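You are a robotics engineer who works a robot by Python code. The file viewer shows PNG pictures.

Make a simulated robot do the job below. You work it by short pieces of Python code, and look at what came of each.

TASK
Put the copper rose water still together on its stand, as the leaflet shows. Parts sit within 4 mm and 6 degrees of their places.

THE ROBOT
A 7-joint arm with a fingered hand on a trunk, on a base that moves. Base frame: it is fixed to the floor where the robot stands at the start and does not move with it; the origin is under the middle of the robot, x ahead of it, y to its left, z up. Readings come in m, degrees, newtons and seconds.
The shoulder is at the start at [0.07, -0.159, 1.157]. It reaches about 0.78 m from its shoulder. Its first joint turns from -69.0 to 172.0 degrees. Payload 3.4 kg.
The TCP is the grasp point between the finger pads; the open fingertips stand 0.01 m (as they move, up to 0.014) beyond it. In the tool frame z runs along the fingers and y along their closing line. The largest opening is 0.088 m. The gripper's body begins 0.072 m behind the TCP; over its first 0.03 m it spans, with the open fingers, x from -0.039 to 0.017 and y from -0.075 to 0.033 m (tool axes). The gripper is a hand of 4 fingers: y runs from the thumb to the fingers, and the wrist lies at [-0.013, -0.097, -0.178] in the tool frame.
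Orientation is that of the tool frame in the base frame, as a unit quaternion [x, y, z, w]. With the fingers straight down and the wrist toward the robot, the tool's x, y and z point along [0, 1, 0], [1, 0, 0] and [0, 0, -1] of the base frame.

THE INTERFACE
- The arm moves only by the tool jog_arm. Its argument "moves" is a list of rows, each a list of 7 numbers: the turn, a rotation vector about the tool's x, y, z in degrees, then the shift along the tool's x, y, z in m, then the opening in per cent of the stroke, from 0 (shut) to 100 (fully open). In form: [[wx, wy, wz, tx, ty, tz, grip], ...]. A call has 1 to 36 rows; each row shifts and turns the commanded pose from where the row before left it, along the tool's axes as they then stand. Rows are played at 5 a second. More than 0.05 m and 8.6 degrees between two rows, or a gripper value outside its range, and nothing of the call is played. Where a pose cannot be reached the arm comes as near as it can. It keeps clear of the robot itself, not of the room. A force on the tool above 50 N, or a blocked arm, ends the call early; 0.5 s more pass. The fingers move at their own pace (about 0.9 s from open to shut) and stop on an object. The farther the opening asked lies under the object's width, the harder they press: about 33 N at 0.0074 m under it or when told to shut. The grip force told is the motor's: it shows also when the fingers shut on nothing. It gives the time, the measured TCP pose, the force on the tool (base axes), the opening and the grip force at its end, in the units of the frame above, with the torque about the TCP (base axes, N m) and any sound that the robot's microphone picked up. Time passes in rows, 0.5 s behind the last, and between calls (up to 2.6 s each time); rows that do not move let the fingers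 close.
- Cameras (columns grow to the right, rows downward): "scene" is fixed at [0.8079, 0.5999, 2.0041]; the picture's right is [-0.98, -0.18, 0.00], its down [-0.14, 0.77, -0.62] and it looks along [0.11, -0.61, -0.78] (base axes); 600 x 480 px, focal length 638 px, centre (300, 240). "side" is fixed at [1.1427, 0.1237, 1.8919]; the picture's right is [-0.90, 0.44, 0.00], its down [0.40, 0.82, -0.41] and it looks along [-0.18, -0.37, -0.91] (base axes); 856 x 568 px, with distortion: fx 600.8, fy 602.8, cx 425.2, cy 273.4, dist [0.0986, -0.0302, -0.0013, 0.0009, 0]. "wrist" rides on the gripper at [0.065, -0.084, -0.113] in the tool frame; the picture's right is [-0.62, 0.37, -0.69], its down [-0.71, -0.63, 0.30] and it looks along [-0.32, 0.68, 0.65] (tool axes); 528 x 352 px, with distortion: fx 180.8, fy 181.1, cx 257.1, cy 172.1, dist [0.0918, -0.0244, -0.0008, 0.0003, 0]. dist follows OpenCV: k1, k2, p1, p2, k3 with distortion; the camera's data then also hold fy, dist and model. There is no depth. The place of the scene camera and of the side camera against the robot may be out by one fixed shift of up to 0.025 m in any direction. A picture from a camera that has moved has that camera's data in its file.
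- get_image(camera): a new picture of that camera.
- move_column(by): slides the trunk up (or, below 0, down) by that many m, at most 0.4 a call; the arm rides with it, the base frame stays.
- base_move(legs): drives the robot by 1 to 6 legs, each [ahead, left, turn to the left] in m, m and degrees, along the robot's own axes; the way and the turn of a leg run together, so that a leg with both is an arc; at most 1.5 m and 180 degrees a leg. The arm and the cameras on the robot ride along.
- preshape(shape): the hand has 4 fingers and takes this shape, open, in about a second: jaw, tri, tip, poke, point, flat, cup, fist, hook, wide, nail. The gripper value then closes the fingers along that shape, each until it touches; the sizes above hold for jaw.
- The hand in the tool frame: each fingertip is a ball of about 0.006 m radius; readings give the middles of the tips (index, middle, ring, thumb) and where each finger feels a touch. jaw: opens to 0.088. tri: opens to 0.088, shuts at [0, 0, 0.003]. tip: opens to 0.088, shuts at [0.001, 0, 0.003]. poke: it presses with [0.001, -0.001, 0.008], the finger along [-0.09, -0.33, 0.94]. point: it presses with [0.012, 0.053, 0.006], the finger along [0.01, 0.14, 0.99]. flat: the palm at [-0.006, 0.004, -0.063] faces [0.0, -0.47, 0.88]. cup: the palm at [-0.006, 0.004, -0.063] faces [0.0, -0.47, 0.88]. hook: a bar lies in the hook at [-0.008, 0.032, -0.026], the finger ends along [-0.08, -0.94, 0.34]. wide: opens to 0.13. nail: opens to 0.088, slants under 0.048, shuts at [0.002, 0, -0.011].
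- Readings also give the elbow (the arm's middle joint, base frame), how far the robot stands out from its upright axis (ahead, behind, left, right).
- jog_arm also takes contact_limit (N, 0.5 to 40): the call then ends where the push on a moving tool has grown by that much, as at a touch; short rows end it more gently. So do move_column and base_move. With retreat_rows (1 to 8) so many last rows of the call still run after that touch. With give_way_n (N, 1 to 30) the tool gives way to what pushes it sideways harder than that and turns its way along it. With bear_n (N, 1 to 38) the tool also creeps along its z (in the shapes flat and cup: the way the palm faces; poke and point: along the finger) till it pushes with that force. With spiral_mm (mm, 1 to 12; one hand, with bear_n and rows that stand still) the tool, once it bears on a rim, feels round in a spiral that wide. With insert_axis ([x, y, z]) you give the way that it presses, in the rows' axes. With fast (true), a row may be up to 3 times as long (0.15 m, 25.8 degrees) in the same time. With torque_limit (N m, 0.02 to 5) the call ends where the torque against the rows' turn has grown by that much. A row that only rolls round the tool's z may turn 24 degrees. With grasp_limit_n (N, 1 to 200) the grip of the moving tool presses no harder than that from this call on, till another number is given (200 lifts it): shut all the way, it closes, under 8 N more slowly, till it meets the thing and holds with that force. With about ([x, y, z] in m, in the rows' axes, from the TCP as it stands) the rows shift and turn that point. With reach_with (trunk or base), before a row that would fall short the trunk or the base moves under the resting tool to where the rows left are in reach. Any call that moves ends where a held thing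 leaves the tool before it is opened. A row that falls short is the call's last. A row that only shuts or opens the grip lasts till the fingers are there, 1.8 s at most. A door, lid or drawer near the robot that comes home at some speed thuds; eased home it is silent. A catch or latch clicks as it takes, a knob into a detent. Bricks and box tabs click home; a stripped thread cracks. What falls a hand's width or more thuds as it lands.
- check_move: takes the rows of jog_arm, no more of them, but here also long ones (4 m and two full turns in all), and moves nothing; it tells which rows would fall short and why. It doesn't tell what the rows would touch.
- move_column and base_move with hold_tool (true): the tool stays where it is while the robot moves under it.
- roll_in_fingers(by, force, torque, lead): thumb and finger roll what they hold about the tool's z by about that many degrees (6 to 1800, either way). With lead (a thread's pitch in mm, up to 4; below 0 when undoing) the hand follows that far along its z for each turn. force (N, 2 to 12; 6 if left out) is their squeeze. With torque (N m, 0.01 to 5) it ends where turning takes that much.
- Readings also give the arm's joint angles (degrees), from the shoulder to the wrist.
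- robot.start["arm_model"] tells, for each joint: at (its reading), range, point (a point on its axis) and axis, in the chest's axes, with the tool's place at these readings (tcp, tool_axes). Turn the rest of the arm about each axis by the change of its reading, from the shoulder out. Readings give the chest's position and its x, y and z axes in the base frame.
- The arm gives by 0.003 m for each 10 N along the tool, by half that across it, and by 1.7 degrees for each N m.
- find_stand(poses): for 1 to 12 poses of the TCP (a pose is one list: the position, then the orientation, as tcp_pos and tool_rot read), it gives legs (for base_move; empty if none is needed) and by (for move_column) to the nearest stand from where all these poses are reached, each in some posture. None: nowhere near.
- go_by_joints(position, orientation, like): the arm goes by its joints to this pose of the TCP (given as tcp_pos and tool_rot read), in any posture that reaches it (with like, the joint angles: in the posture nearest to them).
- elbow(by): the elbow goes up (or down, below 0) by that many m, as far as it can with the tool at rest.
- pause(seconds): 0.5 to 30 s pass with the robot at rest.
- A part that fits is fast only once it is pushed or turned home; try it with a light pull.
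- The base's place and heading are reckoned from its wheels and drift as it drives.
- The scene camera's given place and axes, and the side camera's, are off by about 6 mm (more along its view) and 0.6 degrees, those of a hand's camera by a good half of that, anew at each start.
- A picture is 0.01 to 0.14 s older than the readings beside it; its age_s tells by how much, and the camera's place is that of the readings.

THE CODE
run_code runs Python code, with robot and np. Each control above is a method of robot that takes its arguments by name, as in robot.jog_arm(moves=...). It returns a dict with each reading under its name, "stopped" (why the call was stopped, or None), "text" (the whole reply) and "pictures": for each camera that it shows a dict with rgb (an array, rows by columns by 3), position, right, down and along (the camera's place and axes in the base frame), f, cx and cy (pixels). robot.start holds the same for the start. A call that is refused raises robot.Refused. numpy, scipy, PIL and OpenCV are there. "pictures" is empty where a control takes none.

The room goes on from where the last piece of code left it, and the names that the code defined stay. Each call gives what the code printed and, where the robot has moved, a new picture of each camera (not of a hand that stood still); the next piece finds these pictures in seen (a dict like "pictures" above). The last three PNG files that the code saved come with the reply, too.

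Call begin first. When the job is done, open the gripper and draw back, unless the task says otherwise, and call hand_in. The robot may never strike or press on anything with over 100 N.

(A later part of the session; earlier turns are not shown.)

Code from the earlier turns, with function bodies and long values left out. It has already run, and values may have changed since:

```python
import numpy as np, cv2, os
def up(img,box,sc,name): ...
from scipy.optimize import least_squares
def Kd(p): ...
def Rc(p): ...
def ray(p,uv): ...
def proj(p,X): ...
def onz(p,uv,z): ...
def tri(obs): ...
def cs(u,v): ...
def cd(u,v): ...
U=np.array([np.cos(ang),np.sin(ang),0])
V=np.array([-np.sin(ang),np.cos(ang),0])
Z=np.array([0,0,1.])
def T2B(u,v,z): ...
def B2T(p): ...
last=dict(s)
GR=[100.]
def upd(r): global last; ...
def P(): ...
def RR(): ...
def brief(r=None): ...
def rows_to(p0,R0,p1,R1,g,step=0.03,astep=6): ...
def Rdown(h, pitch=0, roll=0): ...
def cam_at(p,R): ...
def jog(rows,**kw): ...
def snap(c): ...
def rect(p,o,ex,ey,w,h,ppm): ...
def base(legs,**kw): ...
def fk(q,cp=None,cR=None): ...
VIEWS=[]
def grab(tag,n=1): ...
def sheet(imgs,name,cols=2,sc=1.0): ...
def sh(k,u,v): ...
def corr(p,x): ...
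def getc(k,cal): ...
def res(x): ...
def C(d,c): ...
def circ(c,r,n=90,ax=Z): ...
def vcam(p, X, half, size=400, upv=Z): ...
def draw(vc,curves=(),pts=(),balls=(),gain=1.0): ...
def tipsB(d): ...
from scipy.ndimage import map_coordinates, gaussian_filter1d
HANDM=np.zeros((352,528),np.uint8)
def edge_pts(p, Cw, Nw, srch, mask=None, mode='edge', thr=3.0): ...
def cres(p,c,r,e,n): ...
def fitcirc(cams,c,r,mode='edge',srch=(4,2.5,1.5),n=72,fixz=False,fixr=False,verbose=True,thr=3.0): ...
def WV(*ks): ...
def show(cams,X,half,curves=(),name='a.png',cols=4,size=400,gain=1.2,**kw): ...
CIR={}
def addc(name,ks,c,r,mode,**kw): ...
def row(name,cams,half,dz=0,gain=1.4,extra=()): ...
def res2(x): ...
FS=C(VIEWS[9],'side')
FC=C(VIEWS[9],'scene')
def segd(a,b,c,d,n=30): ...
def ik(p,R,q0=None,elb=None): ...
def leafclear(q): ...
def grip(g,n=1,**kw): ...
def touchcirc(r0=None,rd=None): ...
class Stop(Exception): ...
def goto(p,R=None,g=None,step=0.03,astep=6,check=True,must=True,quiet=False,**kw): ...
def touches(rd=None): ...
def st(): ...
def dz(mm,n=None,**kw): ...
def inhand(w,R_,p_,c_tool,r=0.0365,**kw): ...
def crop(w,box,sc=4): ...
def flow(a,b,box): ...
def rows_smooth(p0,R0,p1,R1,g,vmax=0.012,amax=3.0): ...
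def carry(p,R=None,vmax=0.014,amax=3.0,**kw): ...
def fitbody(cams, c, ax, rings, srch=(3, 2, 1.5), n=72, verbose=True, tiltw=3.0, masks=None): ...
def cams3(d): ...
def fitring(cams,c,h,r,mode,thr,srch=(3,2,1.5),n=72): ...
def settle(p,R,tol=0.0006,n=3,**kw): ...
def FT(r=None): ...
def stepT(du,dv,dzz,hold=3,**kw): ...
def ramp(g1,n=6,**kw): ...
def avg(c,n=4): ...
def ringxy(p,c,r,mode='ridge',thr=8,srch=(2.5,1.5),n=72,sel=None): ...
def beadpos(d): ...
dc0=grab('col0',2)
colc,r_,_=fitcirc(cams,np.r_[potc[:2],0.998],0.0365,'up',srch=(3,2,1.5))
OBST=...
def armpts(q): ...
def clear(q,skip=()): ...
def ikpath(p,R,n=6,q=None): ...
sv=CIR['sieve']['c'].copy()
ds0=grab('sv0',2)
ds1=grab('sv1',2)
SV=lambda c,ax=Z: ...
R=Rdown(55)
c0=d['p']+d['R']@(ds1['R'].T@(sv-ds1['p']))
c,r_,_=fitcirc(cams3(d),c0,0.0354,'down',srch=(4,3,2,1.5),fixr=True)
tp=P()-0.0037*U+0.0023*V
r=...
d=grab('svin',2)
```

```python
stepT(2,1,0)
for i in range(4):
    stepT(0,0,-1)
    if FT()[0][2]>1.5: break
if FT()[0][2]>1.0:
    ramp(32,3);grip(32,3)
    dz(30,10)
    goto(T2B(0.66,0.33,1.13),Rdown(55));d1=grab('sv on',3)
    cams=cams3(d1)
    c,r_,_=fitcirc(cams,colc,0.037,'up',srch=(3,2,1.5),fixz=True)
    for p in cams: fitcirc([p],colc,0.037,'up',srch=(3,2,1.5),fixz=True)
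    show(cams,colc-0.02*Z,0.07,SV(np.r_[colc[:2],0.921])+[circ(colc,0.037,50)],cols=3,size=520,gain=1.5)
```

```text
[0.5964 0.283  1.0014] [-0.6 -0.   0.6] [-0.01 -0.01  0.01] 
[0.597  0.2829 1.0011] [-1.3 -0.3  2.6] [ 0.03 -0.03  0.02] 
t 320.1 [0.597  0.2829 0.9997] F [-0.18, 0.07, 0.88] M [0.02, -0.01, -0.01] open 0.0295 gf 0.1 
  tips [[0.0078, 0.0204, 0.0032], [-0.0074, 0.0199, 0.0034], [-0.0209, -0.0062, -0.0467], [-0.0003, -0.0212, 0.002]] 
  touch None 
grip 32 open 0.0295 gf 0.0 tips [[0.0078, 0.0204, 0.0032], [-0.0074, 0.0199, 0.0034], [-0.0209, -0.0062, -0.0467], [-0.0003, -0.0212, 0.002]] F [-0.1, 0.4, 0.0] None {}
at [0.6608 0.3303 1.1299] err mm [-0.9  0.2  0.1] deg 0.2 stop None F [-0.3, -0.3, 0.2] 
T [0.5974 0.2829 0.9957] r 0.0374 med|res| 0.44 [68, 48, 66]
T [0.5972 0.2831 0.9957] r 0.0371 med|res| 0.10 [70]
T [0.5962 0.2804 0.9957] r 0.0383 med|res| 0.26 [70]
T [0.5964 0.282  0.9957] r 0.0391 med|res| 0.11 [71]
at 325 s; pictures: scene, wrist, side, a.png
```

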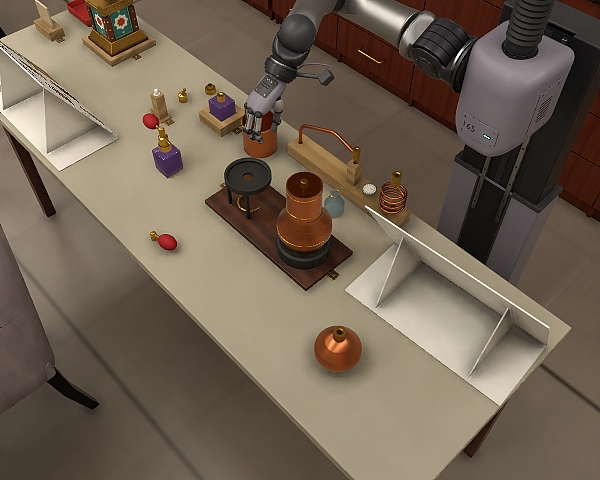

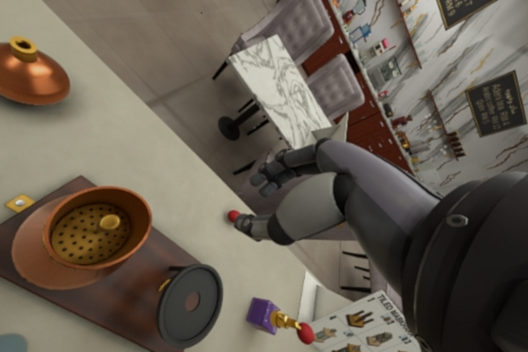

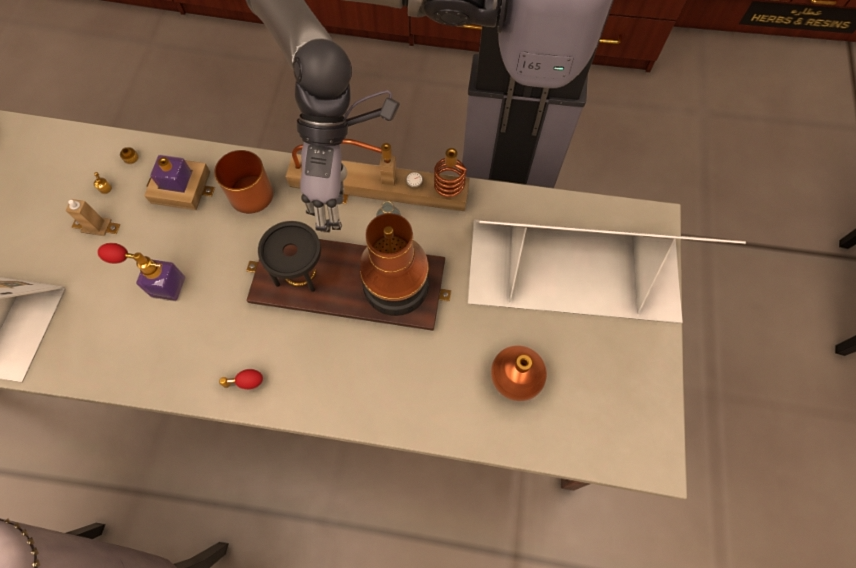

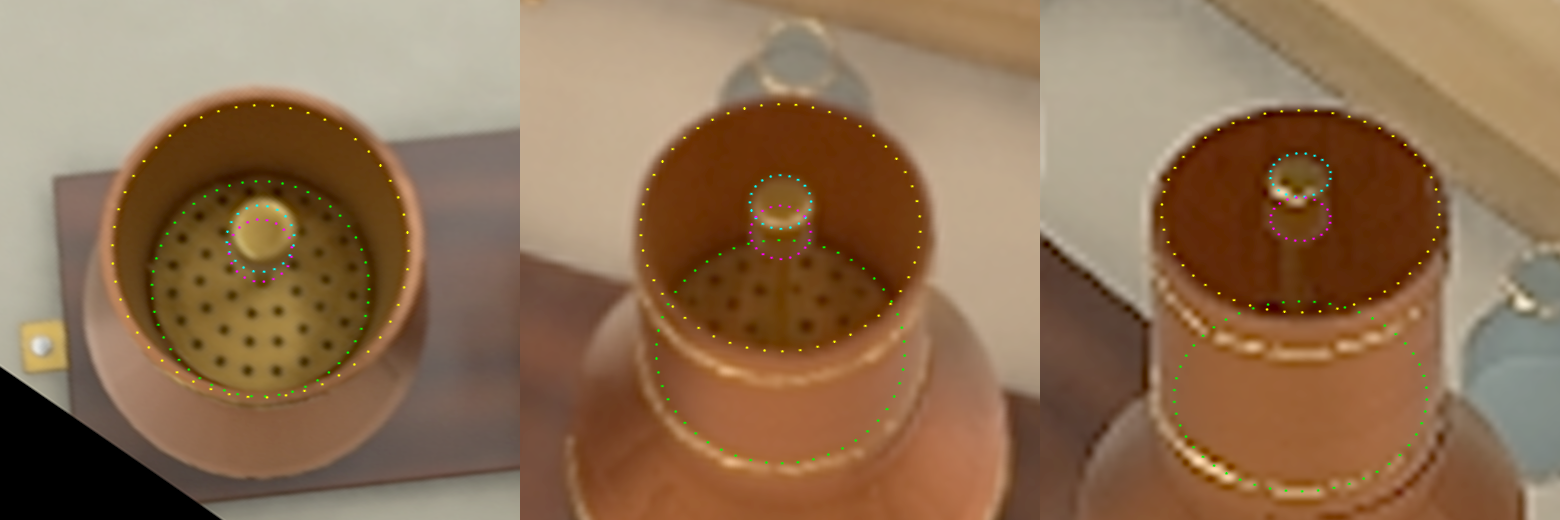

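```python
def rimxy(d,c,r=0.038): return [B2T(ringxy(C(d,k),c,r,'up',4))[:2] for k in('side','scene')]
def bandxy(d,c,h,r): return [B2T(ringxy(C(d,k),c+h*Z,r,sel=lambda X,k=k:(X@(V if k=='side' else (V-U)/1.414))>0.005))[:2] for k in('side','scene')]
colc=T2B(0.597,0.2828,0.9957)
print('band before',bandxy(d1,colc,-0.069,0.040),'bead',beadpos(d1))
upd(robot.preshape(shape='jaw'));GR[0]=100
R=Rdown(60);tp=colc-0.0105*Z-R@np.array([-0.005,0,0])
goto(tp+0.045*Z,R);settle(tp+0.024*Z,R)
goto(tp,R,step=0.003,contact_limit=3,must=False);st()
grip(88,2,grasp_limit_n=20);grip(76,2);upd(robot.pause(seconds=1));st()
dd=grab('x',3);print('gripped',bandxy(dd,colc,-0.069,0.040))
for i in range(6):
    stepT(0,0,1.5)
    if FT()[0][2]<-1.7: break
dd=grab('x',3);print('lifted',bandxy(dd,colc,-0.069,0.040));st()
```

```text
band before [array([0.5966, 0.281 ]), array([0.597 , 0.2819])] bead [array([0.5931, 0.2833]), array([0.5911, 0.2846])]
at [0.5906 0.2819 1.0317] err mm [ 1.4 -0.4 -1.5] deg 0.3 stop None F [0.5, 0.3, 0.2] 
settled [0.5926 0.2823 1.0078] err [-0.5  0.4  1.4] deg 0.5
at [0.5909 0.2835 0.9873] err mm [ 0.2 -1.6 -2.1] deg 0.3 stop None F [-0.1, 0.8, 0.5] 
t 333.8 [0.5909 0.2835 0.9873] F [-0.1, 0.8, 0.5] M [0.06, -0.01, -0.01] open 0.0873 gf 0.0 
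  tips [[0.0052, 0.0483, 0.003], [-0.0093, 0.0501, 0.0025], [-0.0225, 0.0501, -0.0001], [0.0, -0.0503, 0.0015]] 
  touch [[0.0038, 0.039, -0.0069], None, None, None] 
grip 88 open 0.0779 gf 9.0 tips [[0.0049, 0.0449, 0.0036], [-0.0094, 0.0457, 0.0027], [-0.023, 0.042, 0.0003], [0.001, -0.0414, 0.0028]] F [-1.6, -0.8, 1.4] None {'touch': [[0.0041, 0.0396, -0.006], None, [-0.0205, 0.0381, 0.0], [0.0019, -0.0372, -0.0059]]}
grip 76 open 0.0764 gf 17.3 tips [[0.0051, 0.0429, 0.0041], [-0.0086, 0.0443, 0.0042], [-0.0238, 0.0411, 0.0], [0.0008, -0.0413, 0.003]] F [0.0, 0.5, 0.1] None {'touch': [[0.0049, 0.0395, -0.0066], [-0.0089, 0.0397, 0.0039], [-0.0212, 0.0378, 0.0004], [0.0012, -0.0371, -0.0036]]}
t 337.1 [0.5921 0.281  0.9883] F [-0.34, 0.07, 0.99] M [0.04, -0.11, -0.03] open 0.0759 gf 20.3 
  tips [[0.0051, 0.0429, 0.0041], [-0.0086, 0.0443, 0.0042], [-0.0229, 0.0403, 0.0007], [0.0008, -0.0413, 0.003]] 
  touch [[0.0047, 0.0393, -0.0059], [-0.0089, 0.0403, 0.004], [-0.0206, 0.0372, -0.0003], [0.001, -0.0375, -0.0019]] 
gripped [array([0.5971, 0.2814]), array([0.5976, 0.2819])]
[0.5919 0.2812 0.9886] [ 0.2  0.1 -0.4] [ 0.01 -0.04  0.01] 
[0.5925 0.2825 0.9891] [ 0.2 -0.2 -2. ] [ 0.01  0.03 -0.02] 
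lifted [array([0.5959, 0.2807]), array([0.5976, 0.2811])]
t 339.9 [0.5915 0.2811 0.9886] F [-0.13, -0.13, -2.16] M [-0.02, 0.02, 0.02] open 0.0759 gf 20.4 
  tips [[0.0051, 0.0429, 0.0041], [-0.0086, 0.0443, 0.0042], [-0.0229, 0.0403, 0.0007], [-0.0006, -0.041, 0.0031]] 
  touch [[0.0057, 0.0393, -0.0063], [-0.0084, 0.0393, 0.004], [-0.0209, 0.0378, 0.0004], [-0.0003, -0.0366, -0.0024]]
at 340 s; pictures: scene, wrist, side
```

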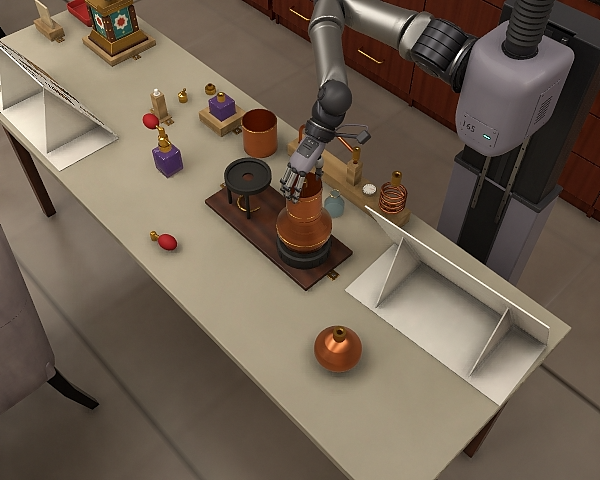

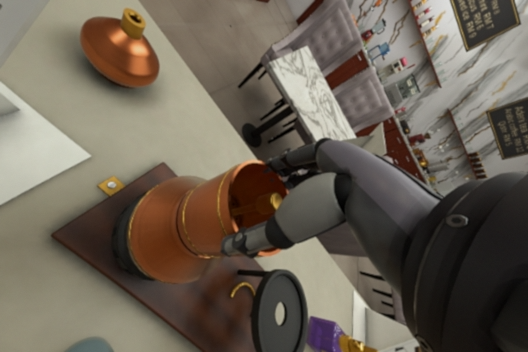

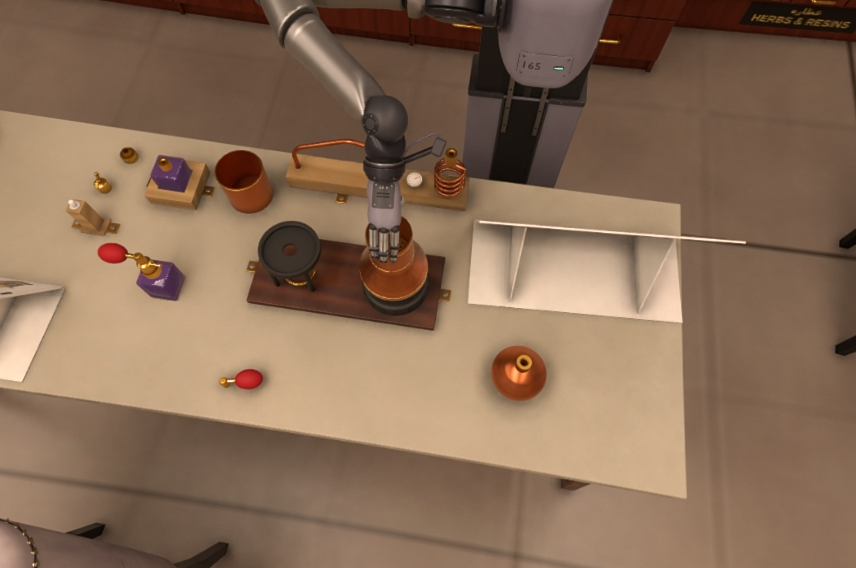

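```python
stepT(0,0,1);stepT(-2.3,0.8,0)
dd=grab('x',3);print('shifted',bandxy(dd,colc-0.002*U,-0.068,0.040))
for i in range(6):
    stepT(0,0,-1)
    if FT()[0][2]>0.5: break
dd=grab('x',3);print('down',bandxy(dd,colc-0.002*U,-0.069,0.040));st()
```

```text
[0.5909 0.2824 0.9903] [ 0.  -0.1 -2.3] [ 0.01  0.04 -0.03] 
[0.5886 0.2824 0.9899] [-0.1  0.3 -2.6] [-0.02 -0.   -0.03] 
shifted [array([0.5943, 0.2821]), array([0.5956, 0.2826])]
[0.5886 0.2824 0.9899] [ 0.5 -0.7 -2.4] [-0.04 -0.01  0.  ] 
[0.5905 0.2833 0.9885] [-0.   0.3 -2.1] [0.02 0.01 0.03] 
[0.5902 0.2832 0.9881] [ 0.3 -0.3 -0.4] [ 0.06 -0.04 -0.03] 
[0.5893 0.2827 0.9873] [ 0.5 -0.9  2.4] [ 0.15 -0.03  0.01] 
down [array([0.5939, 0.2824]), array([0.5948, 0.2834])]
t 346.3 [0.5893 0.2828 0.9873] F [-0.18, -0.51, 2.63] M [0.1, -0.1, -0.01] open 0.0763 gf 20.1 
  tips [[0.0051, 0.0429, 0.0041], [-0.0104, 0.0445, 0.0038], [-0.0224, 0.0406, -0.0005], [0.0013, -0.0411, 0.0029]] 
  touch [[0.0041, 0.0391, -0.0057], [-0.0088, 0.0393, 0.0043], [-0.0209, 0.0382, -0.0003], [0.0006, -0.0372, -0.002]]
at 346 s; pictures: scene, wrist, side
```

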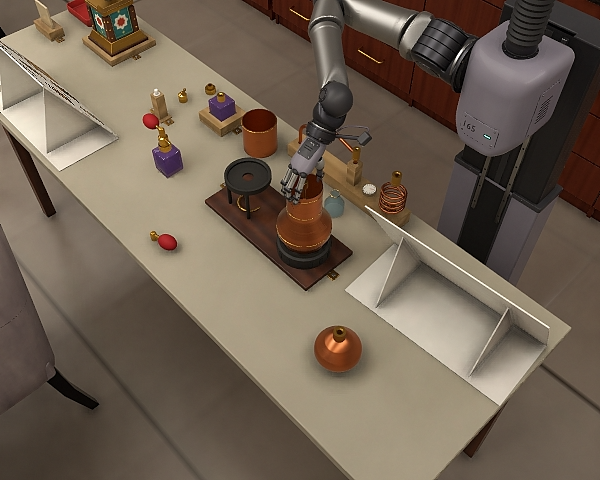

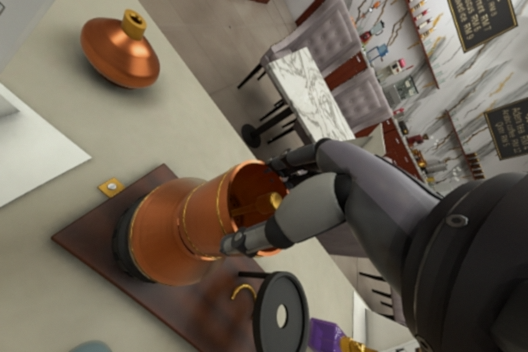

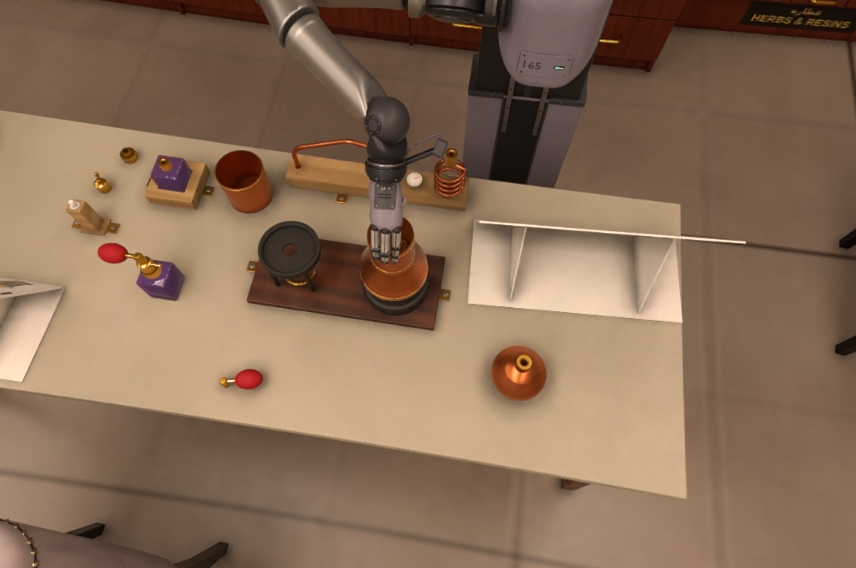

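```python
ramp(100);grip(100,3);dz(35,12)
goto(T2B(0.66,0.33,1.13),Rdown(55));d1=grab('sv on',3)
for p in cams3(d1): fitcirc([p],colc,0.037,'up',srch=(3,2,1.5),fixz=True)
print(bandxy(d1,colc-0.002*U,-0.069,0.040),beadpos(d1))
OBST['stack'][2]=1.012
hc=CIR['helm']['c'].copy()
q1,e=ikpath(T2B(0.50,0.46,1.08),Rdown(70))
for h in (55,70,85,100):
    q2,e=ikpath(np.r_[hc[:2],1.05],Rdown(h),q=q1);q,e=ikpath(np.r_[hc[:2],0.866],Rdown(h),q=q2);print(h,q.round(),round(e,1),clear(q))
show([C(ds0,'wrist'),C(dc0,'wrist'),C(VIEWS[4],'wrist')],hc-0.04*Z,0.075,[circ(hc,0.0125,24),circ(hc-0.02*Z,0.0125,24),circ(hc-0.109*Z,0.034,50)],cols=3,size=520,gain=1.3)
```

```text
t 357.9 [0.5891 0.2827 0.9865] F [-0.06, 0.05, 0.3] M [-0.02, -0.02, 0.0] open 0.081 gf 0.1 
  tips [[0.0042, 0.0475, 0.0022], [-0.0099, 0.0485, 0.0041], [-0.0243, 0.0465, -0.0007], [0.0009, -0.047, 0.0024]] 
  touch None 
grip 100 open 0.081 gf 0.1 tips [[0.0042, 0.0475, 0.0022], [-0.0099, 0.0485, 0.0041], [-0.0243, 0.0465, -0.0007], [0.0009, -0.047, 0.0024]] F [0.7, -0.3, 0.2] None {}
at [0.6589 0.3307 1.1311] err mm [ 0.4 -1.2 -1.1] deg 0.2 stop None F [-0.2, 0.1, 0.8] 
T [0.5932 0.2843 0.9957] r 0.0374 med|res| 0.10 [66]
T [0.5939 0.2821 0.9957] r 0.0385 med|res| 0.30 [67]
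T [0.5941 0.2832 0.9957] r 0.0389 med|res| 0.19 [71]
[array([0.594 , 0.2825]), array([0.5947, 0.2834])] [array([0.5937, 0.2838]), array([0.5913, 0.2852])]
55 [100.   6.  45.  84.  57.  45. -76.] 0.0 {'upper': (173, 'stack'), 'fore': (50, 'leaflet'), 'hand': (53, 'leaflet'), 'cam': (82, 'leaflet')}
70 [ 98.  12.  48.  85.  53.  37. -91.] 0.0 {'upper': (163, 'stack'), 'fore': (53, 'leaflet'), 'hand': (58, 'leaflet'), 'cam': (67, 'leaflet')}
85 [  95.   17.   51.   84.   57.   28. -113.] 0.0 {'upper': (152, 'stack'), 'fore': (56, 'leaflet'), 'hand': (69, 'leaflet'), 'cam': (58, 'leaflet')}
100 [  94.   19.   52.   80.   79.   20. -149.] 0.0 {'upper': (146, 'stack'), 'fore': (64, 'leaflet'), 'hand': (86, 'leaflet'), 'cam': (56, 'leaflet')}
at 364 s; pictures: scene, wrist, side, a.png
```

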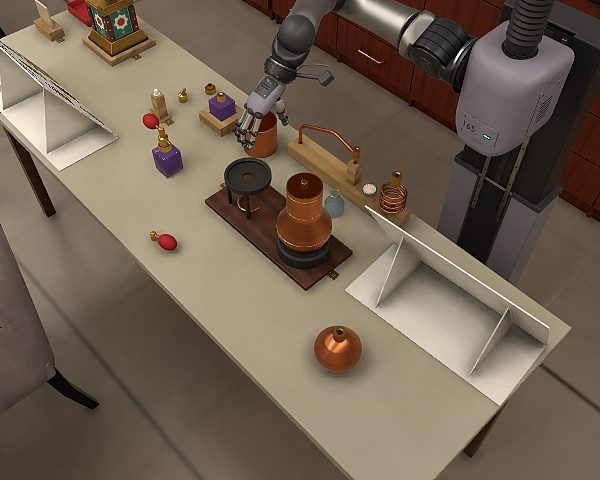

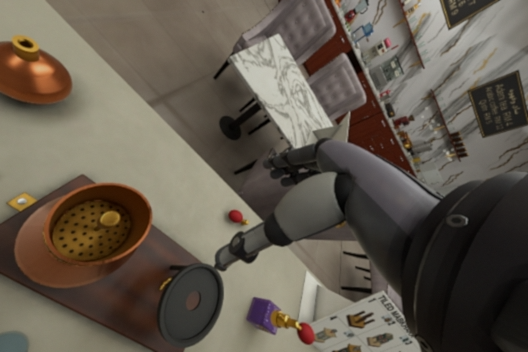

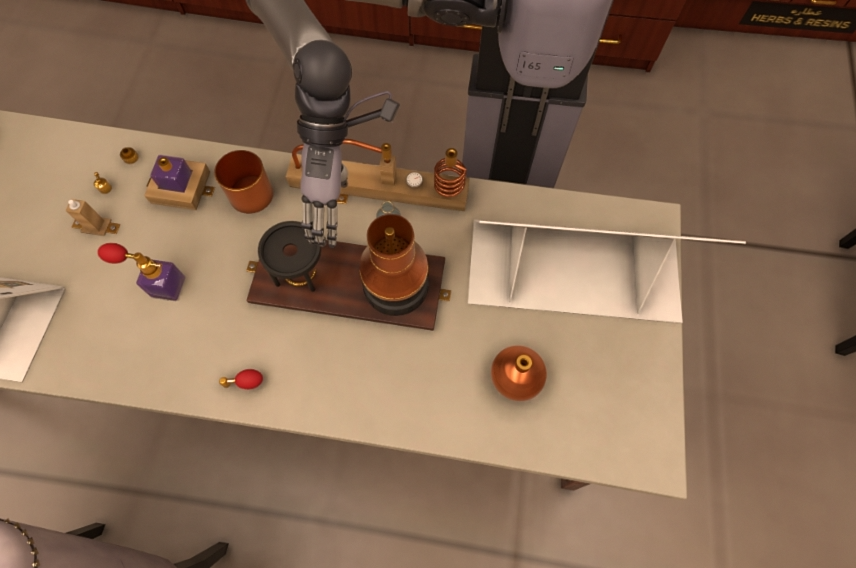

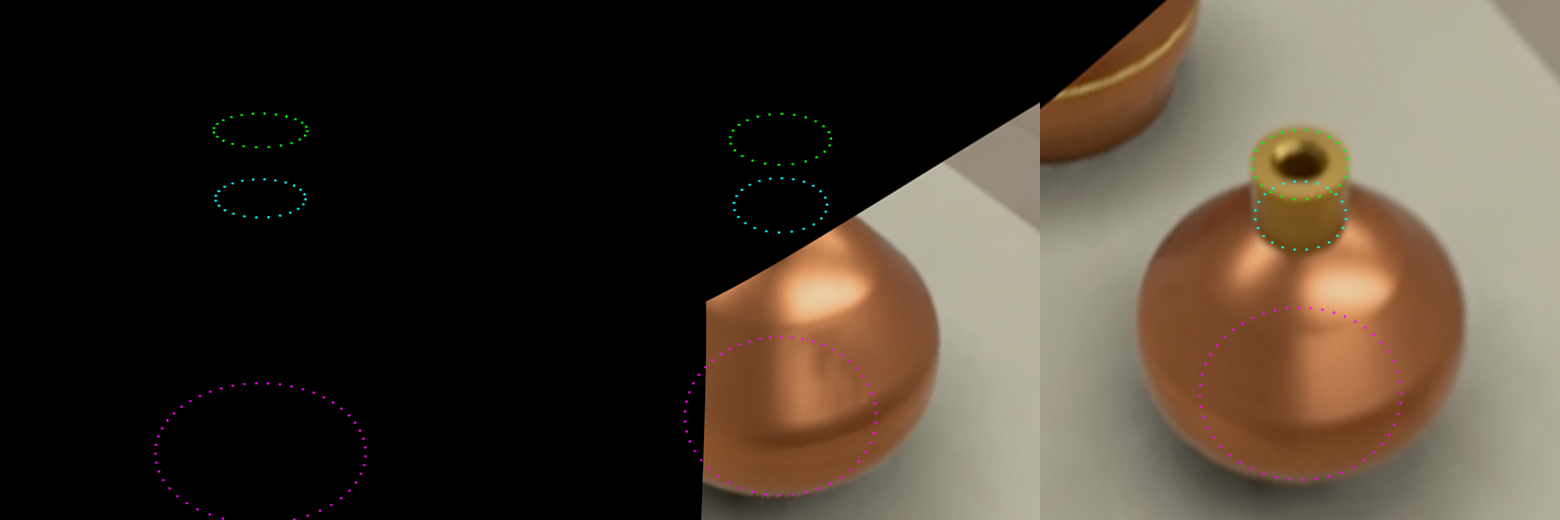

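```python
colc=T2B(0.5937,0.2835,0.9955);OBST['stack'][0]=colc[:2]
goto(T2B(0.50,0.46,1.09),Rdown(70));upd(robot.preshape(shape='tri'));GR[0]=100;grip(55,2)
R=Rdown(75)
goto(np.r_[hc[:2],1.03],R);print(last['joint angles'],clear(last['joint angles']))
q,e=ikpath(np.r_[hc[:2],0.864],R);print(clear(q))
goto(np.r_[hc[:2],0.90],R,step=0.02,contact_limit=4);d=grab('helm',3)
fitcirc([C(d,'wrist')],hc,0.0067,'up',srch=(2,1.5),fixz=True)
tp=np.r_[hc[:2],0.8635]-R@np.array([0,0.0005,0])
settle(tp+0.025*Z,R);goto(tp,R,step=0.004,contact_limit=3);settle(tp,R);print(clear(last['joint angles']))
dh0=grab('h0',2)
grip(34,2,grasp_limit_n=14);grip(10,3);upd(robot.pause(seconds=1));st()
dz(8);upd(robot.pause(seconds=1));st();w1=snap('wrist')
upd(robot.pause(seconds=3));st();w2=snap('wrist')
sheet([crop(x,(160,150,300,280),3.5) for x in (dh0['wrist'],w1,w2)],'a.png',3)
```

```text
at [0.5001 0.4609 1.0884] err mm [-0.6 -0.7  1.6] deg 0.3 stop None F [-0.1, 0.8, -0.9] 
grip 55 open 0.0478 gf 0.0 tips [[0.0067, 0.0293, 0.0036], [-0.0088, 0.03, 0.0035], [-0.0212, -0.0052, -0.0461], [0.0001, -0.0311, 0.0023]] F [0.8, 0.3, 0.2] None {}
at [0.3373 0.4307 1.0301] err mm [-0.9  1.5 -0.1] deg 0.1 stop None F [-0.7, -0.3, 1.1] 
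[118.2, 19.8, 54.5, 95.0, 80.2, 42.2, -115.7] {'upper': (249, 'stack'), 'fore': (168, 'leaflet'), 'hand': (146, 'leaflet'), 'cam': (119, 'leaflet')}
{'upper': (157, 'stack'), 'fore': (52, 'leaflet'), 'hand': (61, 'leaflet'), 'cam': (64, 'leaflet')}
at [0.3338 0.4335 0.9007] err mm [ 0.3 -2.8 -0.7] deg 0.2 stop None F [0.0, 0.3, -0.4] 
T [0.3351 0.4315 0.8729] r 0.0071 med|res| 0.08 [69]
settled [0.334  0.4322 0.8887] err [ 0.8 -2.  -0.2] deg 0.5
at [0.337  0.4297 0.8636] err mm [-0.2  1.7 -0.1] deg 0.3 stop None F [-0.1, 0.9, 0.5] 
settled [0.3357 0.4307 0.863 ] err [0.3 0.2 0.5] deg 0.1
{'upper': (161, 'stack'), 'fore': (52, 'leaflet'), 'hand': (60, 'leaflet'), 'cam': (63, 'leaflet')}
grip 34 open 0.0301 gf 0.1 tips [[0.0073, 0.0212, 0.0026], [-0.0069, 0.0202, 0.0034], [-0.0212, -0.0052, -0.0461], [0.0006, -0.0207, 0.0014]] F [0.1, 0.4, -0.7] None {}
grip 10 open 0.0203 gf 13.9 tips [[0.0068, 0.016, 0.0037], [-0.0079, 0.0144, 0.0018], [-0.0212, -0.0056, -0.0521], [0.0003, -0.015, 0.0019]] F [-0.7, -0.4, -0.5] None {'touch': [[0.0071, 0.0135, 0.0032], [-0.0056, 0.0125, 0.0021], None, [0.0011, -0.0108, 0.0019]]}
t 386.0 [0.3356 0.431  0.8631] F [0.38, 0.18, -0.32] M [-0.01, 0.03, -0.04] open 0.0203 gf 13.6 
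  tips [[0.0081, 0.0158, 0.0027], [-0.0079, 0.0144, 0.0018], [-0.0201, -0.0035, -0.0554], [0.0003, -0.015, 0.0019]] 
  touch [[0.0066, 0.0132, 0.0033], [-0.0064, 0.0119, 0.0027], None, [0.0008, -0.0111, 0.0026]] 
t 388.3 [0.3359 0.433  0.8714] F [0.09, 0.05, -2.2] M [0.0, 0.0, 0.02] open 0.0201 gf 14.0 
  tips [[0.0081, 0.0158, 0.0027], [-0.0075, 0.0148, 0.0027], [-0.0201, -0.0035, -0.0554], [0.0003, -0.015, 0.0019]] 
  touch [[0.0075, 0.0133, 0.0023], [-0.0063, 0.0122, 0.002], None, [0.0008, -0.0113, 0.0022]] 
t 391.3 [0.3359 0.433  0.8714] F [0.06, -0.05, -1.9] M [0.04, 0.0, 0.03] open 0.0201 gf 14.4 
  tips [[0.0081, 0.0158, 0.0027], [-0.0075, 0.0148, 0.0027], [-0.0211, -0.0029, -0.0546], [0.0003, -0.015, 0.0019]] 
  touch [[0.0068, 0.0123, 0.0028], [-0.006, 0.0124, 0.0028], None, [0.0008, -0.0107, 0.0019]]
at 391 s; pictures: scene, wrist, side, a.png
```

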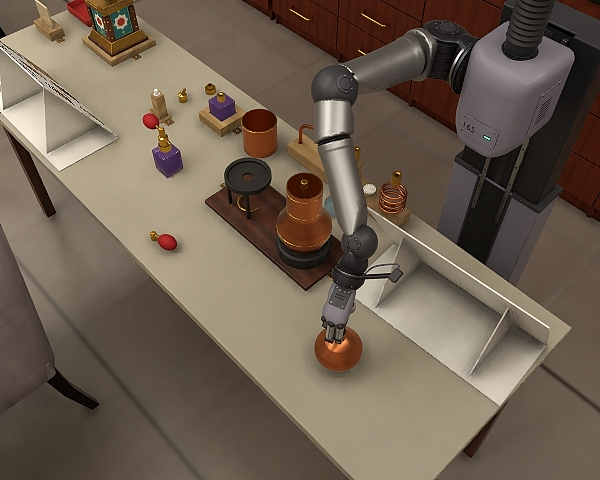

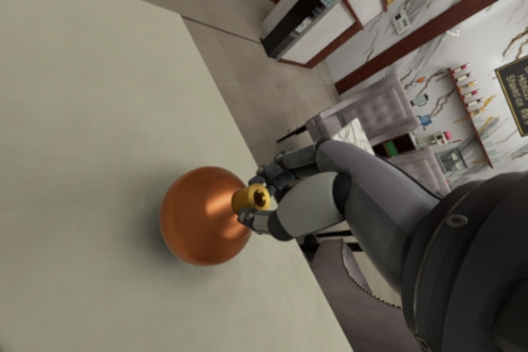

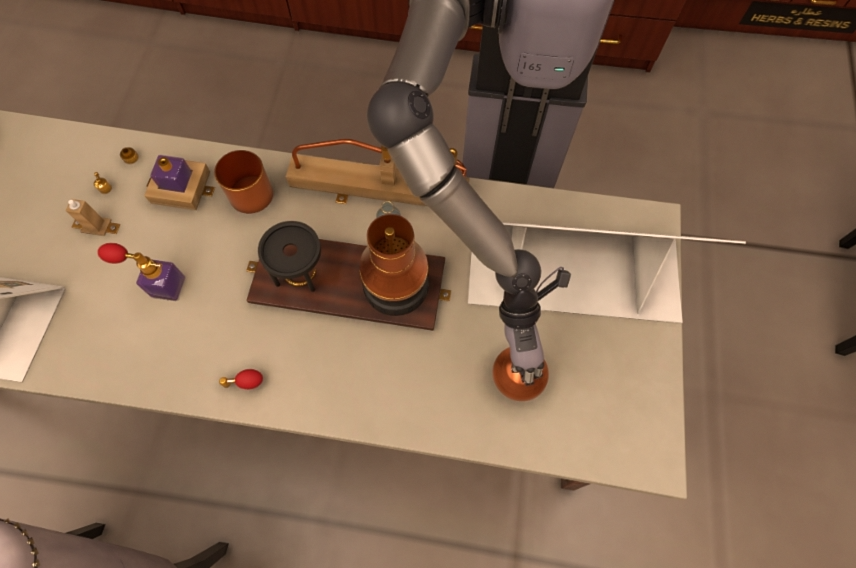

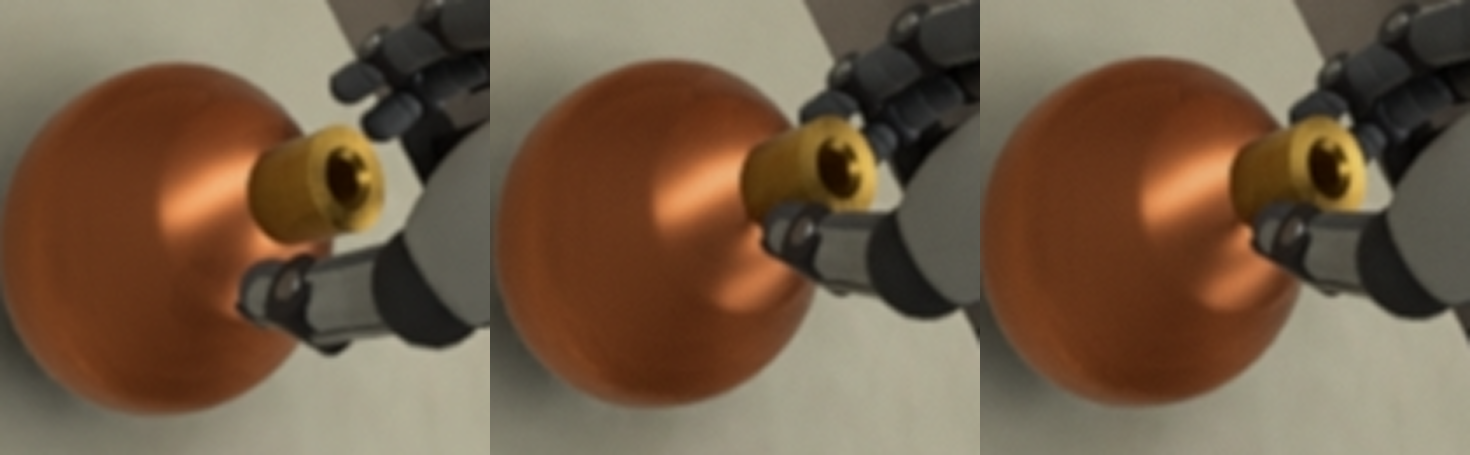

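```python
carry(T2B(0.36,0.44,1.125),Rdown(72),vmax=0.02)
R=Rdown(58)
carry(np.r_[colc[:2],1.122]-R@np.array([0.0005,0.0012,0]),R);st()
d=grab('helmover',3)
def silh(p,c,ax,prof,n=120):
    # outline (pixels) of a convex-ish body of revolution
    pts=np.vstack([circ(c+h*ax,r,n,ax) for h,r in prof]);uv=proj(p,pts).astype(np.float32)
    return pts[cv2.convexHull(uv,returnPoints=False)[:,0]]
HP=[(-0.109,0.034),(-0.097,0.036),(-0.088,0.041),(-0.078,0.047),(-0.068,0.0495),(-0.058,0.048),(-0.048,0.042),(-0.036,0.028)]
ims=[]
for p in [C(dh0,'wrist'),FS,FC]:
    ims.append(draw(vcam(p,hc-0.06*Z,0.075,450),[silh(p,hc,Z,HP)[::2],circ(hc,0.0125,24)],gain=1.3))
c=d['p']+d['R']@np.array([0.0005,0.0012,-0.0098])
for p in cams3(d):
    ims.append(draw(vcam(p,c-0.075*Z,0.075,450),[silh(p,c,Z,HP)[::2],circ(c,0.0125,24),circ(colc,0.037,50)],gain=1.3))
sheet(ims,'a.png',3);print(B2T(c))
```

```text
at [0.3611 0.4405 1.1255] err mm [-1.2  0.2 -0.5] deg 0.6 F [0.4, -0.8, -2.2] open 0.0201 gf 14.4 J [127.0, 23.8, 59.0, 91.8, 95.0, 50.3, -128.5] 
at [0.5941 0.2793 1.1225] err mm [ 1.8  2.4 -0.5] deg 0.5 F [0.6, 0.6, -2.2] open 0.0193 gf 13.6 J [154.8, 85.5, 46.5, 136.7, 80.3, 76.9, -130.1] 
t 402.1 [0.5941 0.2793 1.1225] F [0.6, 0.6, -2.2] M [-0.01, -0.02, -0.01] open 0.0193 gf 13.6 
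  tips [[0.0084, 0.016, 0.0039], [-0.0079, 0.0138, 0.0028], [-0.0211, -0.0029, -0.0546], [0.0016, -0.0146, 0.0019]] 
  touch [[0.0067, 0.0131, 0.0042], [-0.0058, 0.0109, 0.002], None, [0.002, -0.0106, 0.0019]] 
[0.594  0.2805 1.1323]
at 403 s; pictures: scene, wrist, side, a.png
```

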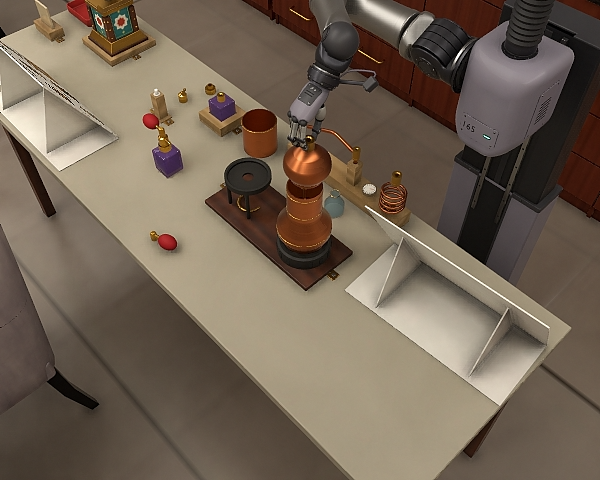

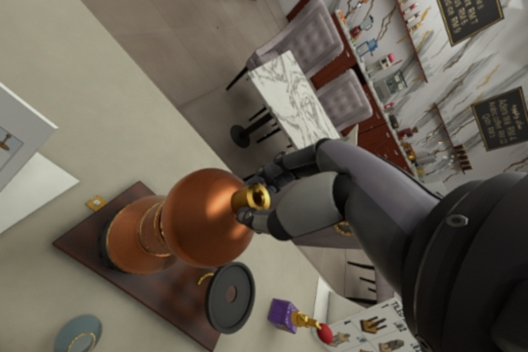

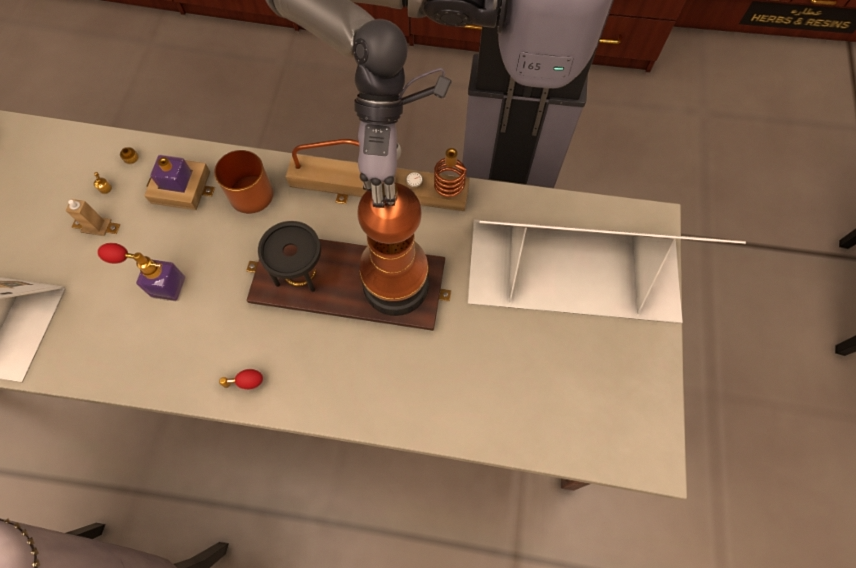

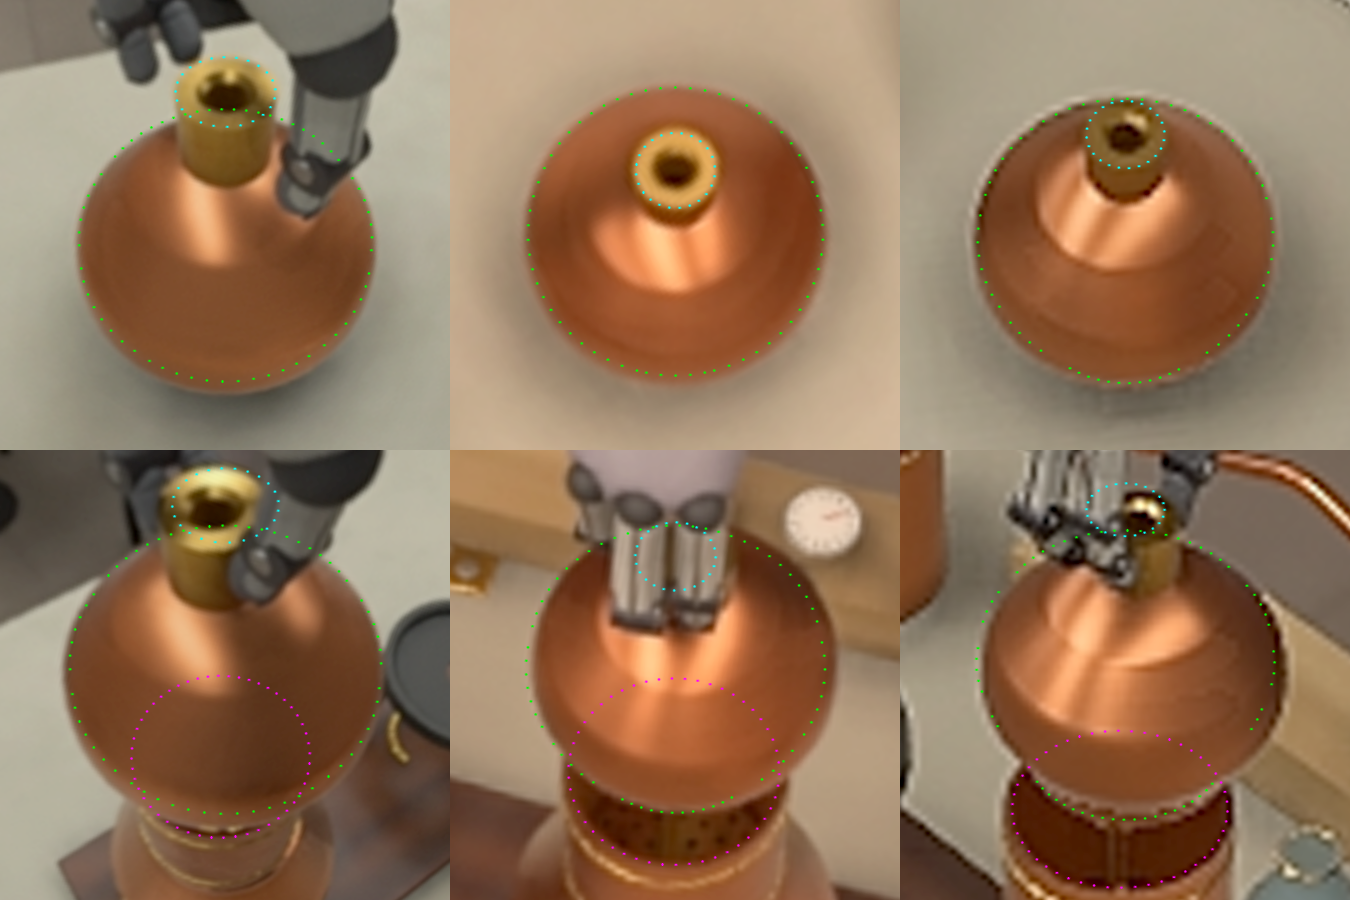

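```python
def sil_pts(p,c,ax,prof,n=60):
    a=np.cross(ax,V);a/=np.linalg.norm(a);b=np.cross(ax,a)
    t=np.linspace(0,2*np.pi,360,endpoint=False)
    pts=np.vstack([c+h*ax+r*(np.cos(t)[:,None]*a+np.sin(t)[:,None]*b) for h,r in prof]);return proj(p,pts)
def sil_edges(p,c,ax,prof,srch,mask=None,n=60):
    uv=sil_pts(p,c,ax,prof);th=np.linspace(0,2*np.pi,n,endpoint=False);N=np.c_[np.cos(th),np.sin(th)]
    sup=uv[(uv@N.T).argmax(0)];img=np.sqrt(p['rgb'].astype(np.float32)/255)*255;ts=np.arange(-srch-2,srch+2.01,0.1);out=[]
    for q0,nn in zip(sup,N):
        if mask is not None and mask[int(q0[1]),int(q0[0])]: continue
        q=q0+ts[:,None]*nn;pr=np.array([map_coordinates(img[...,k],[q[:,1],q[:,0]],order=1) for k in range(3)])
        g=-gaussian_filter1d(pr[0]-pr[2],6,order=1)[20:-20]*10;j=int(g.argmax())
        if 0<j<len(g)-1 and g[j]>5: out.append((*nn,(q0+ts[20+j]*nn)@nn))
    return np.array(out)
def sil_res(p,c,ax,prof,e): return (sil_pts(p,c,ax,prof)@e[:,:2].T).max(0)-e[:,2]
# learn the profile on the table
camsH=[C(dh0,'wrist'),FS,FC]+WV(4,5,7);HH=[h for h,r in HP]
for s_ in(3,2):
    E=[sil_edges(p,hc,Z,HP,s_,HANDM if p['rgb'].shape[0]==352 else None) for p in camsH];r0=np.array([r for h,r in HP])
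    so=least_squares(lambda x:np.concatenate([sil_res(p,hc,Z,list(zip(HH,x)),e) for p,e in zip(camsH,E)]+[(x-r0)*200]),r0,loss='cauchy',f_scale=.5,x_scale=.001);HP=list(zip(HH,so.x))
print(np.array(HP).T,np.median(abs(so.fun)))
def fithelm(cams,c,ax=Z):
    c=np.array(c)
    for s_ in(4,3,2):
        E=[sil_edges(p,c,ax,HP,s_,HANDM if p['rgb'].shape[0]==352 else None) for p in cams]
        E2=[edge_pts(p,circ(c,0.0068,36,ax),(circ(c,0.0068,36,ax)-c)/0.0068,s_,None,'up',6) for p in cams[:1]]
        def f(x):
            a=np.array([x[3],x[4],1.]);a/=np.linalg.norm(a)
            return np.concatenate([sil_res(p,x[:3],a,HP,e) for p,e in zip(cams,E)]+[((proj(p,circ(x[:3],0.0068,36,a)[e[:,0].astype(int)])-e[:,1:3])*e[:,3:5]).sum(1) for p,e in zip(cams,E2)]+[x[3:]*5])
        so=least_squares(f,np.r_[c,ax[:2]],loss='cauchy',f_scale=.5,x_scale=[.001]*3+[.02]*2);c=so.x[:3];ax=np.array([*so.x[3:],1.]);ax/=np.linalg.norm(ax)
    print('top',B2T(c),'bottom',B2T(c-0.109*ax),'tilt',np.degrees([ax@U,ax@V]).round(1),np.median(abs(so.fun)));return c,ax
c,ax=fithelm(cams3(d),c-0.003*U)
sheet([draw(vcam(p,c-0.06*Z,0.08,450),[silh(p,c,ax,HP)[::2],circ(c,0.0125,24,ax),circ(colc,0.037,50)],gain=1.3) for p in cams3(d)],'a.png',3)
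```

```text
[[-0.109  -0.097  -0.088  -0.078  -0.068  -0.058  -0.048  -0.036 ]
 [ 0.0333  0.036   0.041   0.0497  0.0498  0.0477  0.0379  0.0261]] 0.2104047584732882
top [0.5897 0.2788 1.1347] bottom [0.5928 0.2781 1.0257] tilt [-1.6  0.4] 0.4158260032072514
at 403 s; pictures: a.png
```

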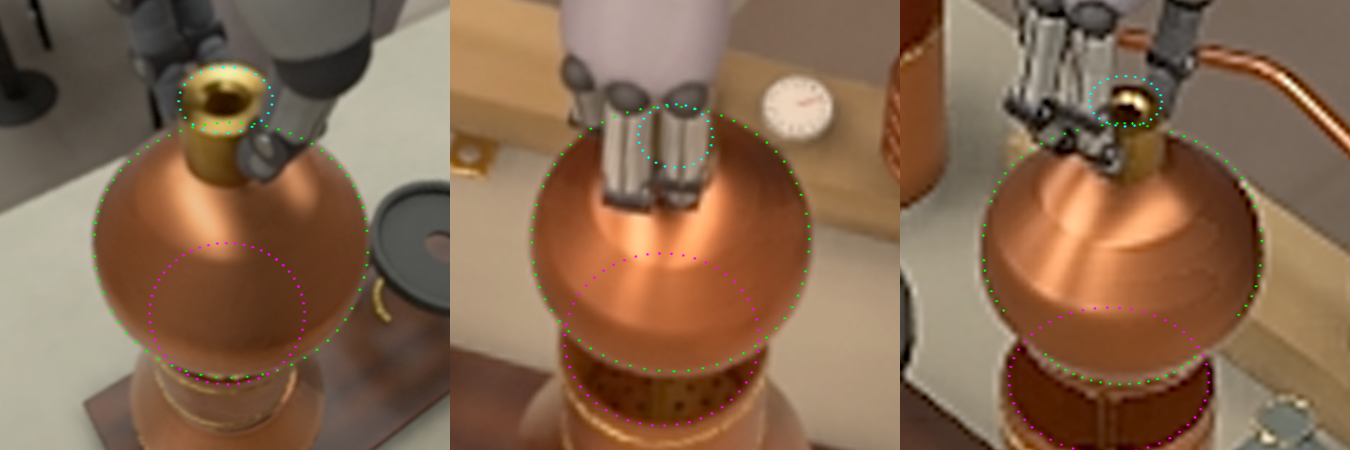

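```python
ct=d['R'].T@(c-d['p'])
tp=P()+0.0012*U+0.0048*V-0.021*Z
goto(tp,R,step=0.004,contact_limit=3);settle(tp,R)
d=grab('helmover',3);c,ax=fithelm(cams3(d),d['p']+d['R']@ct,ax);st()
```

```text
at [0.5937 0.2834 1.1024] err mm [ 2.1 -0.7 -0.9] deg 0.2 stop None F [-0.8, 0.3, -3.2] 
settled [0.5955 0.2837 1.1007] err [0.4 0.1 0.8] deg 0.4
top [0.5936 0.284  1.1109] bottom [0.5929 0.2828 1.0019] tilt [0.4 0.6] 0.34393028907163625
t 406.8 [0.5955 0.2838 1.1009] F [-0.26, -0.25, -1.81] M [0.02, -0.01, -0.02] open 0.0199 gf 14.1 
  tips [[0.0078, 0.0163, 0.0033], [-0.0076, 0.0155, 0.0039], [-0.0211, -0.0029, -0.0546], [-0.0011, -0.015, 0.0025]] 
  touch [[0.0062, 0.0123, 0.0028], [-0.0064, 0.0124, 0.0025], None, [0.0005, -0.012, 0.0021]]
at 407 s; pictures: scene, wrist, side
```

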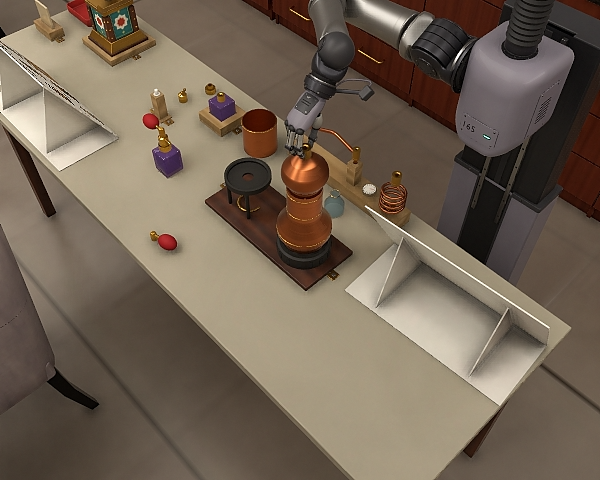

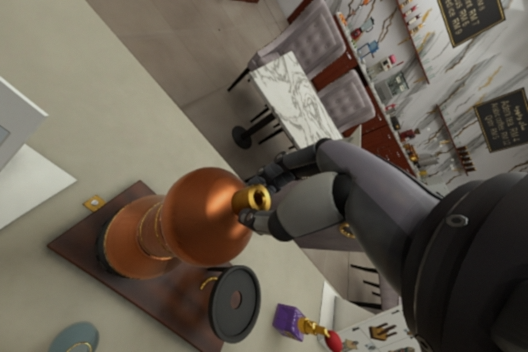

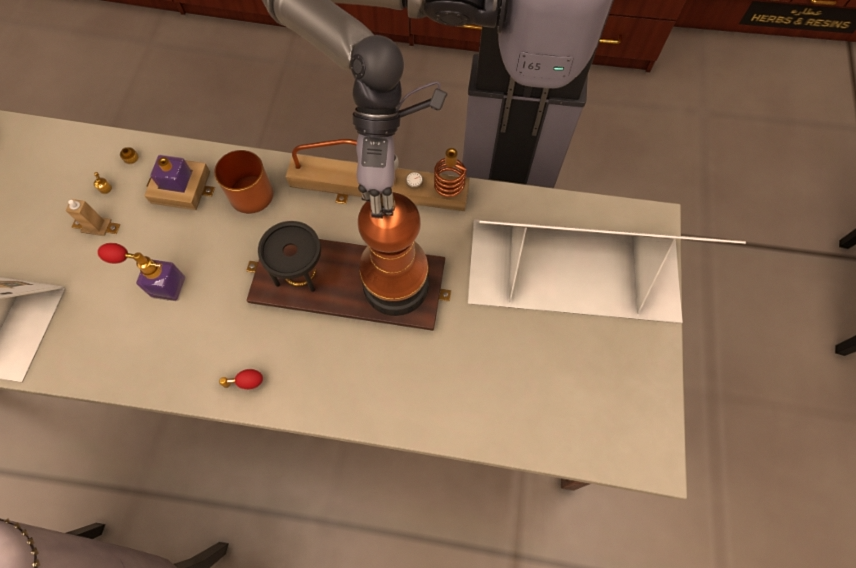

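```python
tp=P()+0.001*U+0.0006*V
r=goto(np.r_[tp[:2],1.088],R,step=0.001,contact_limit=2.5,must=False)
if not r['stopped']:
    e=tp-P();stepT(e@U*1000,e@V*1000,0)
    for i in range(12):
        stepT(0,0,-1.2,2)
        if FT()[0][2]>1.0: break
d=grab('helmin',3);c,ax=fithelm(cams3(d),d['p']+d['R']@ct,ax);st()
```

```text
at [0.5962 0.2838 1.0887] err mm [ 0.6  0.3 -0.7] deg 0.4 stop None F [0.1, -0.3, -2.2] 
[0.5971 0.2841 1.0897] [ 0.3 -0.2 -2. ] [ 0.01 -0.04 -0.03] 
[0.5971 0.2854 1.0859] [ 0.  -0.3 -2. ] [-0.01  0.01  0.02] 
[0.596  0.2843 1.0857] [ 0.1 -0.  -2.2] [ 0.02  0.04 -0.02] 
[0.5959 0.2844 1.0858] [-0.   0.1 -1.7] [-0.   -0.01  0.  ] 
[0.5963 0.2838 1.0853] [-0.2 -0.7  0.4] [0.02 0.   0.01] 
[0.5961 0.2836 1.085 ] [0.4 0.1 2.6] [ 0.01 -0.01 -0.02] 
top [0.5944 0.2848 1.0953] bottom [0.5943 0.2839 0.9863] tilt [0.1 0.4] 0.3917757798335373
t 414.6 [0.596  0.2836 1.085 ] F [0.39, -0.2, 3.48] M [0.02, 0.01, 0.04] open 0.02 gf 14.1 
  tips [[0.0078, 0.0163, 0.0033], [-0.0076, 0.0155, 0.0039], [-0.0211, -0.0029, -0.0546], [-0.0005, -0.0154, 0.0022]] 
  touch [[0.0057, 0.0129, 0.0028], [-0.0058, 0.0115, 0.0013], None, [0.0007, -0.0122, 0.0019]]
at 415 s; pictures: scene, wrist, side
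```

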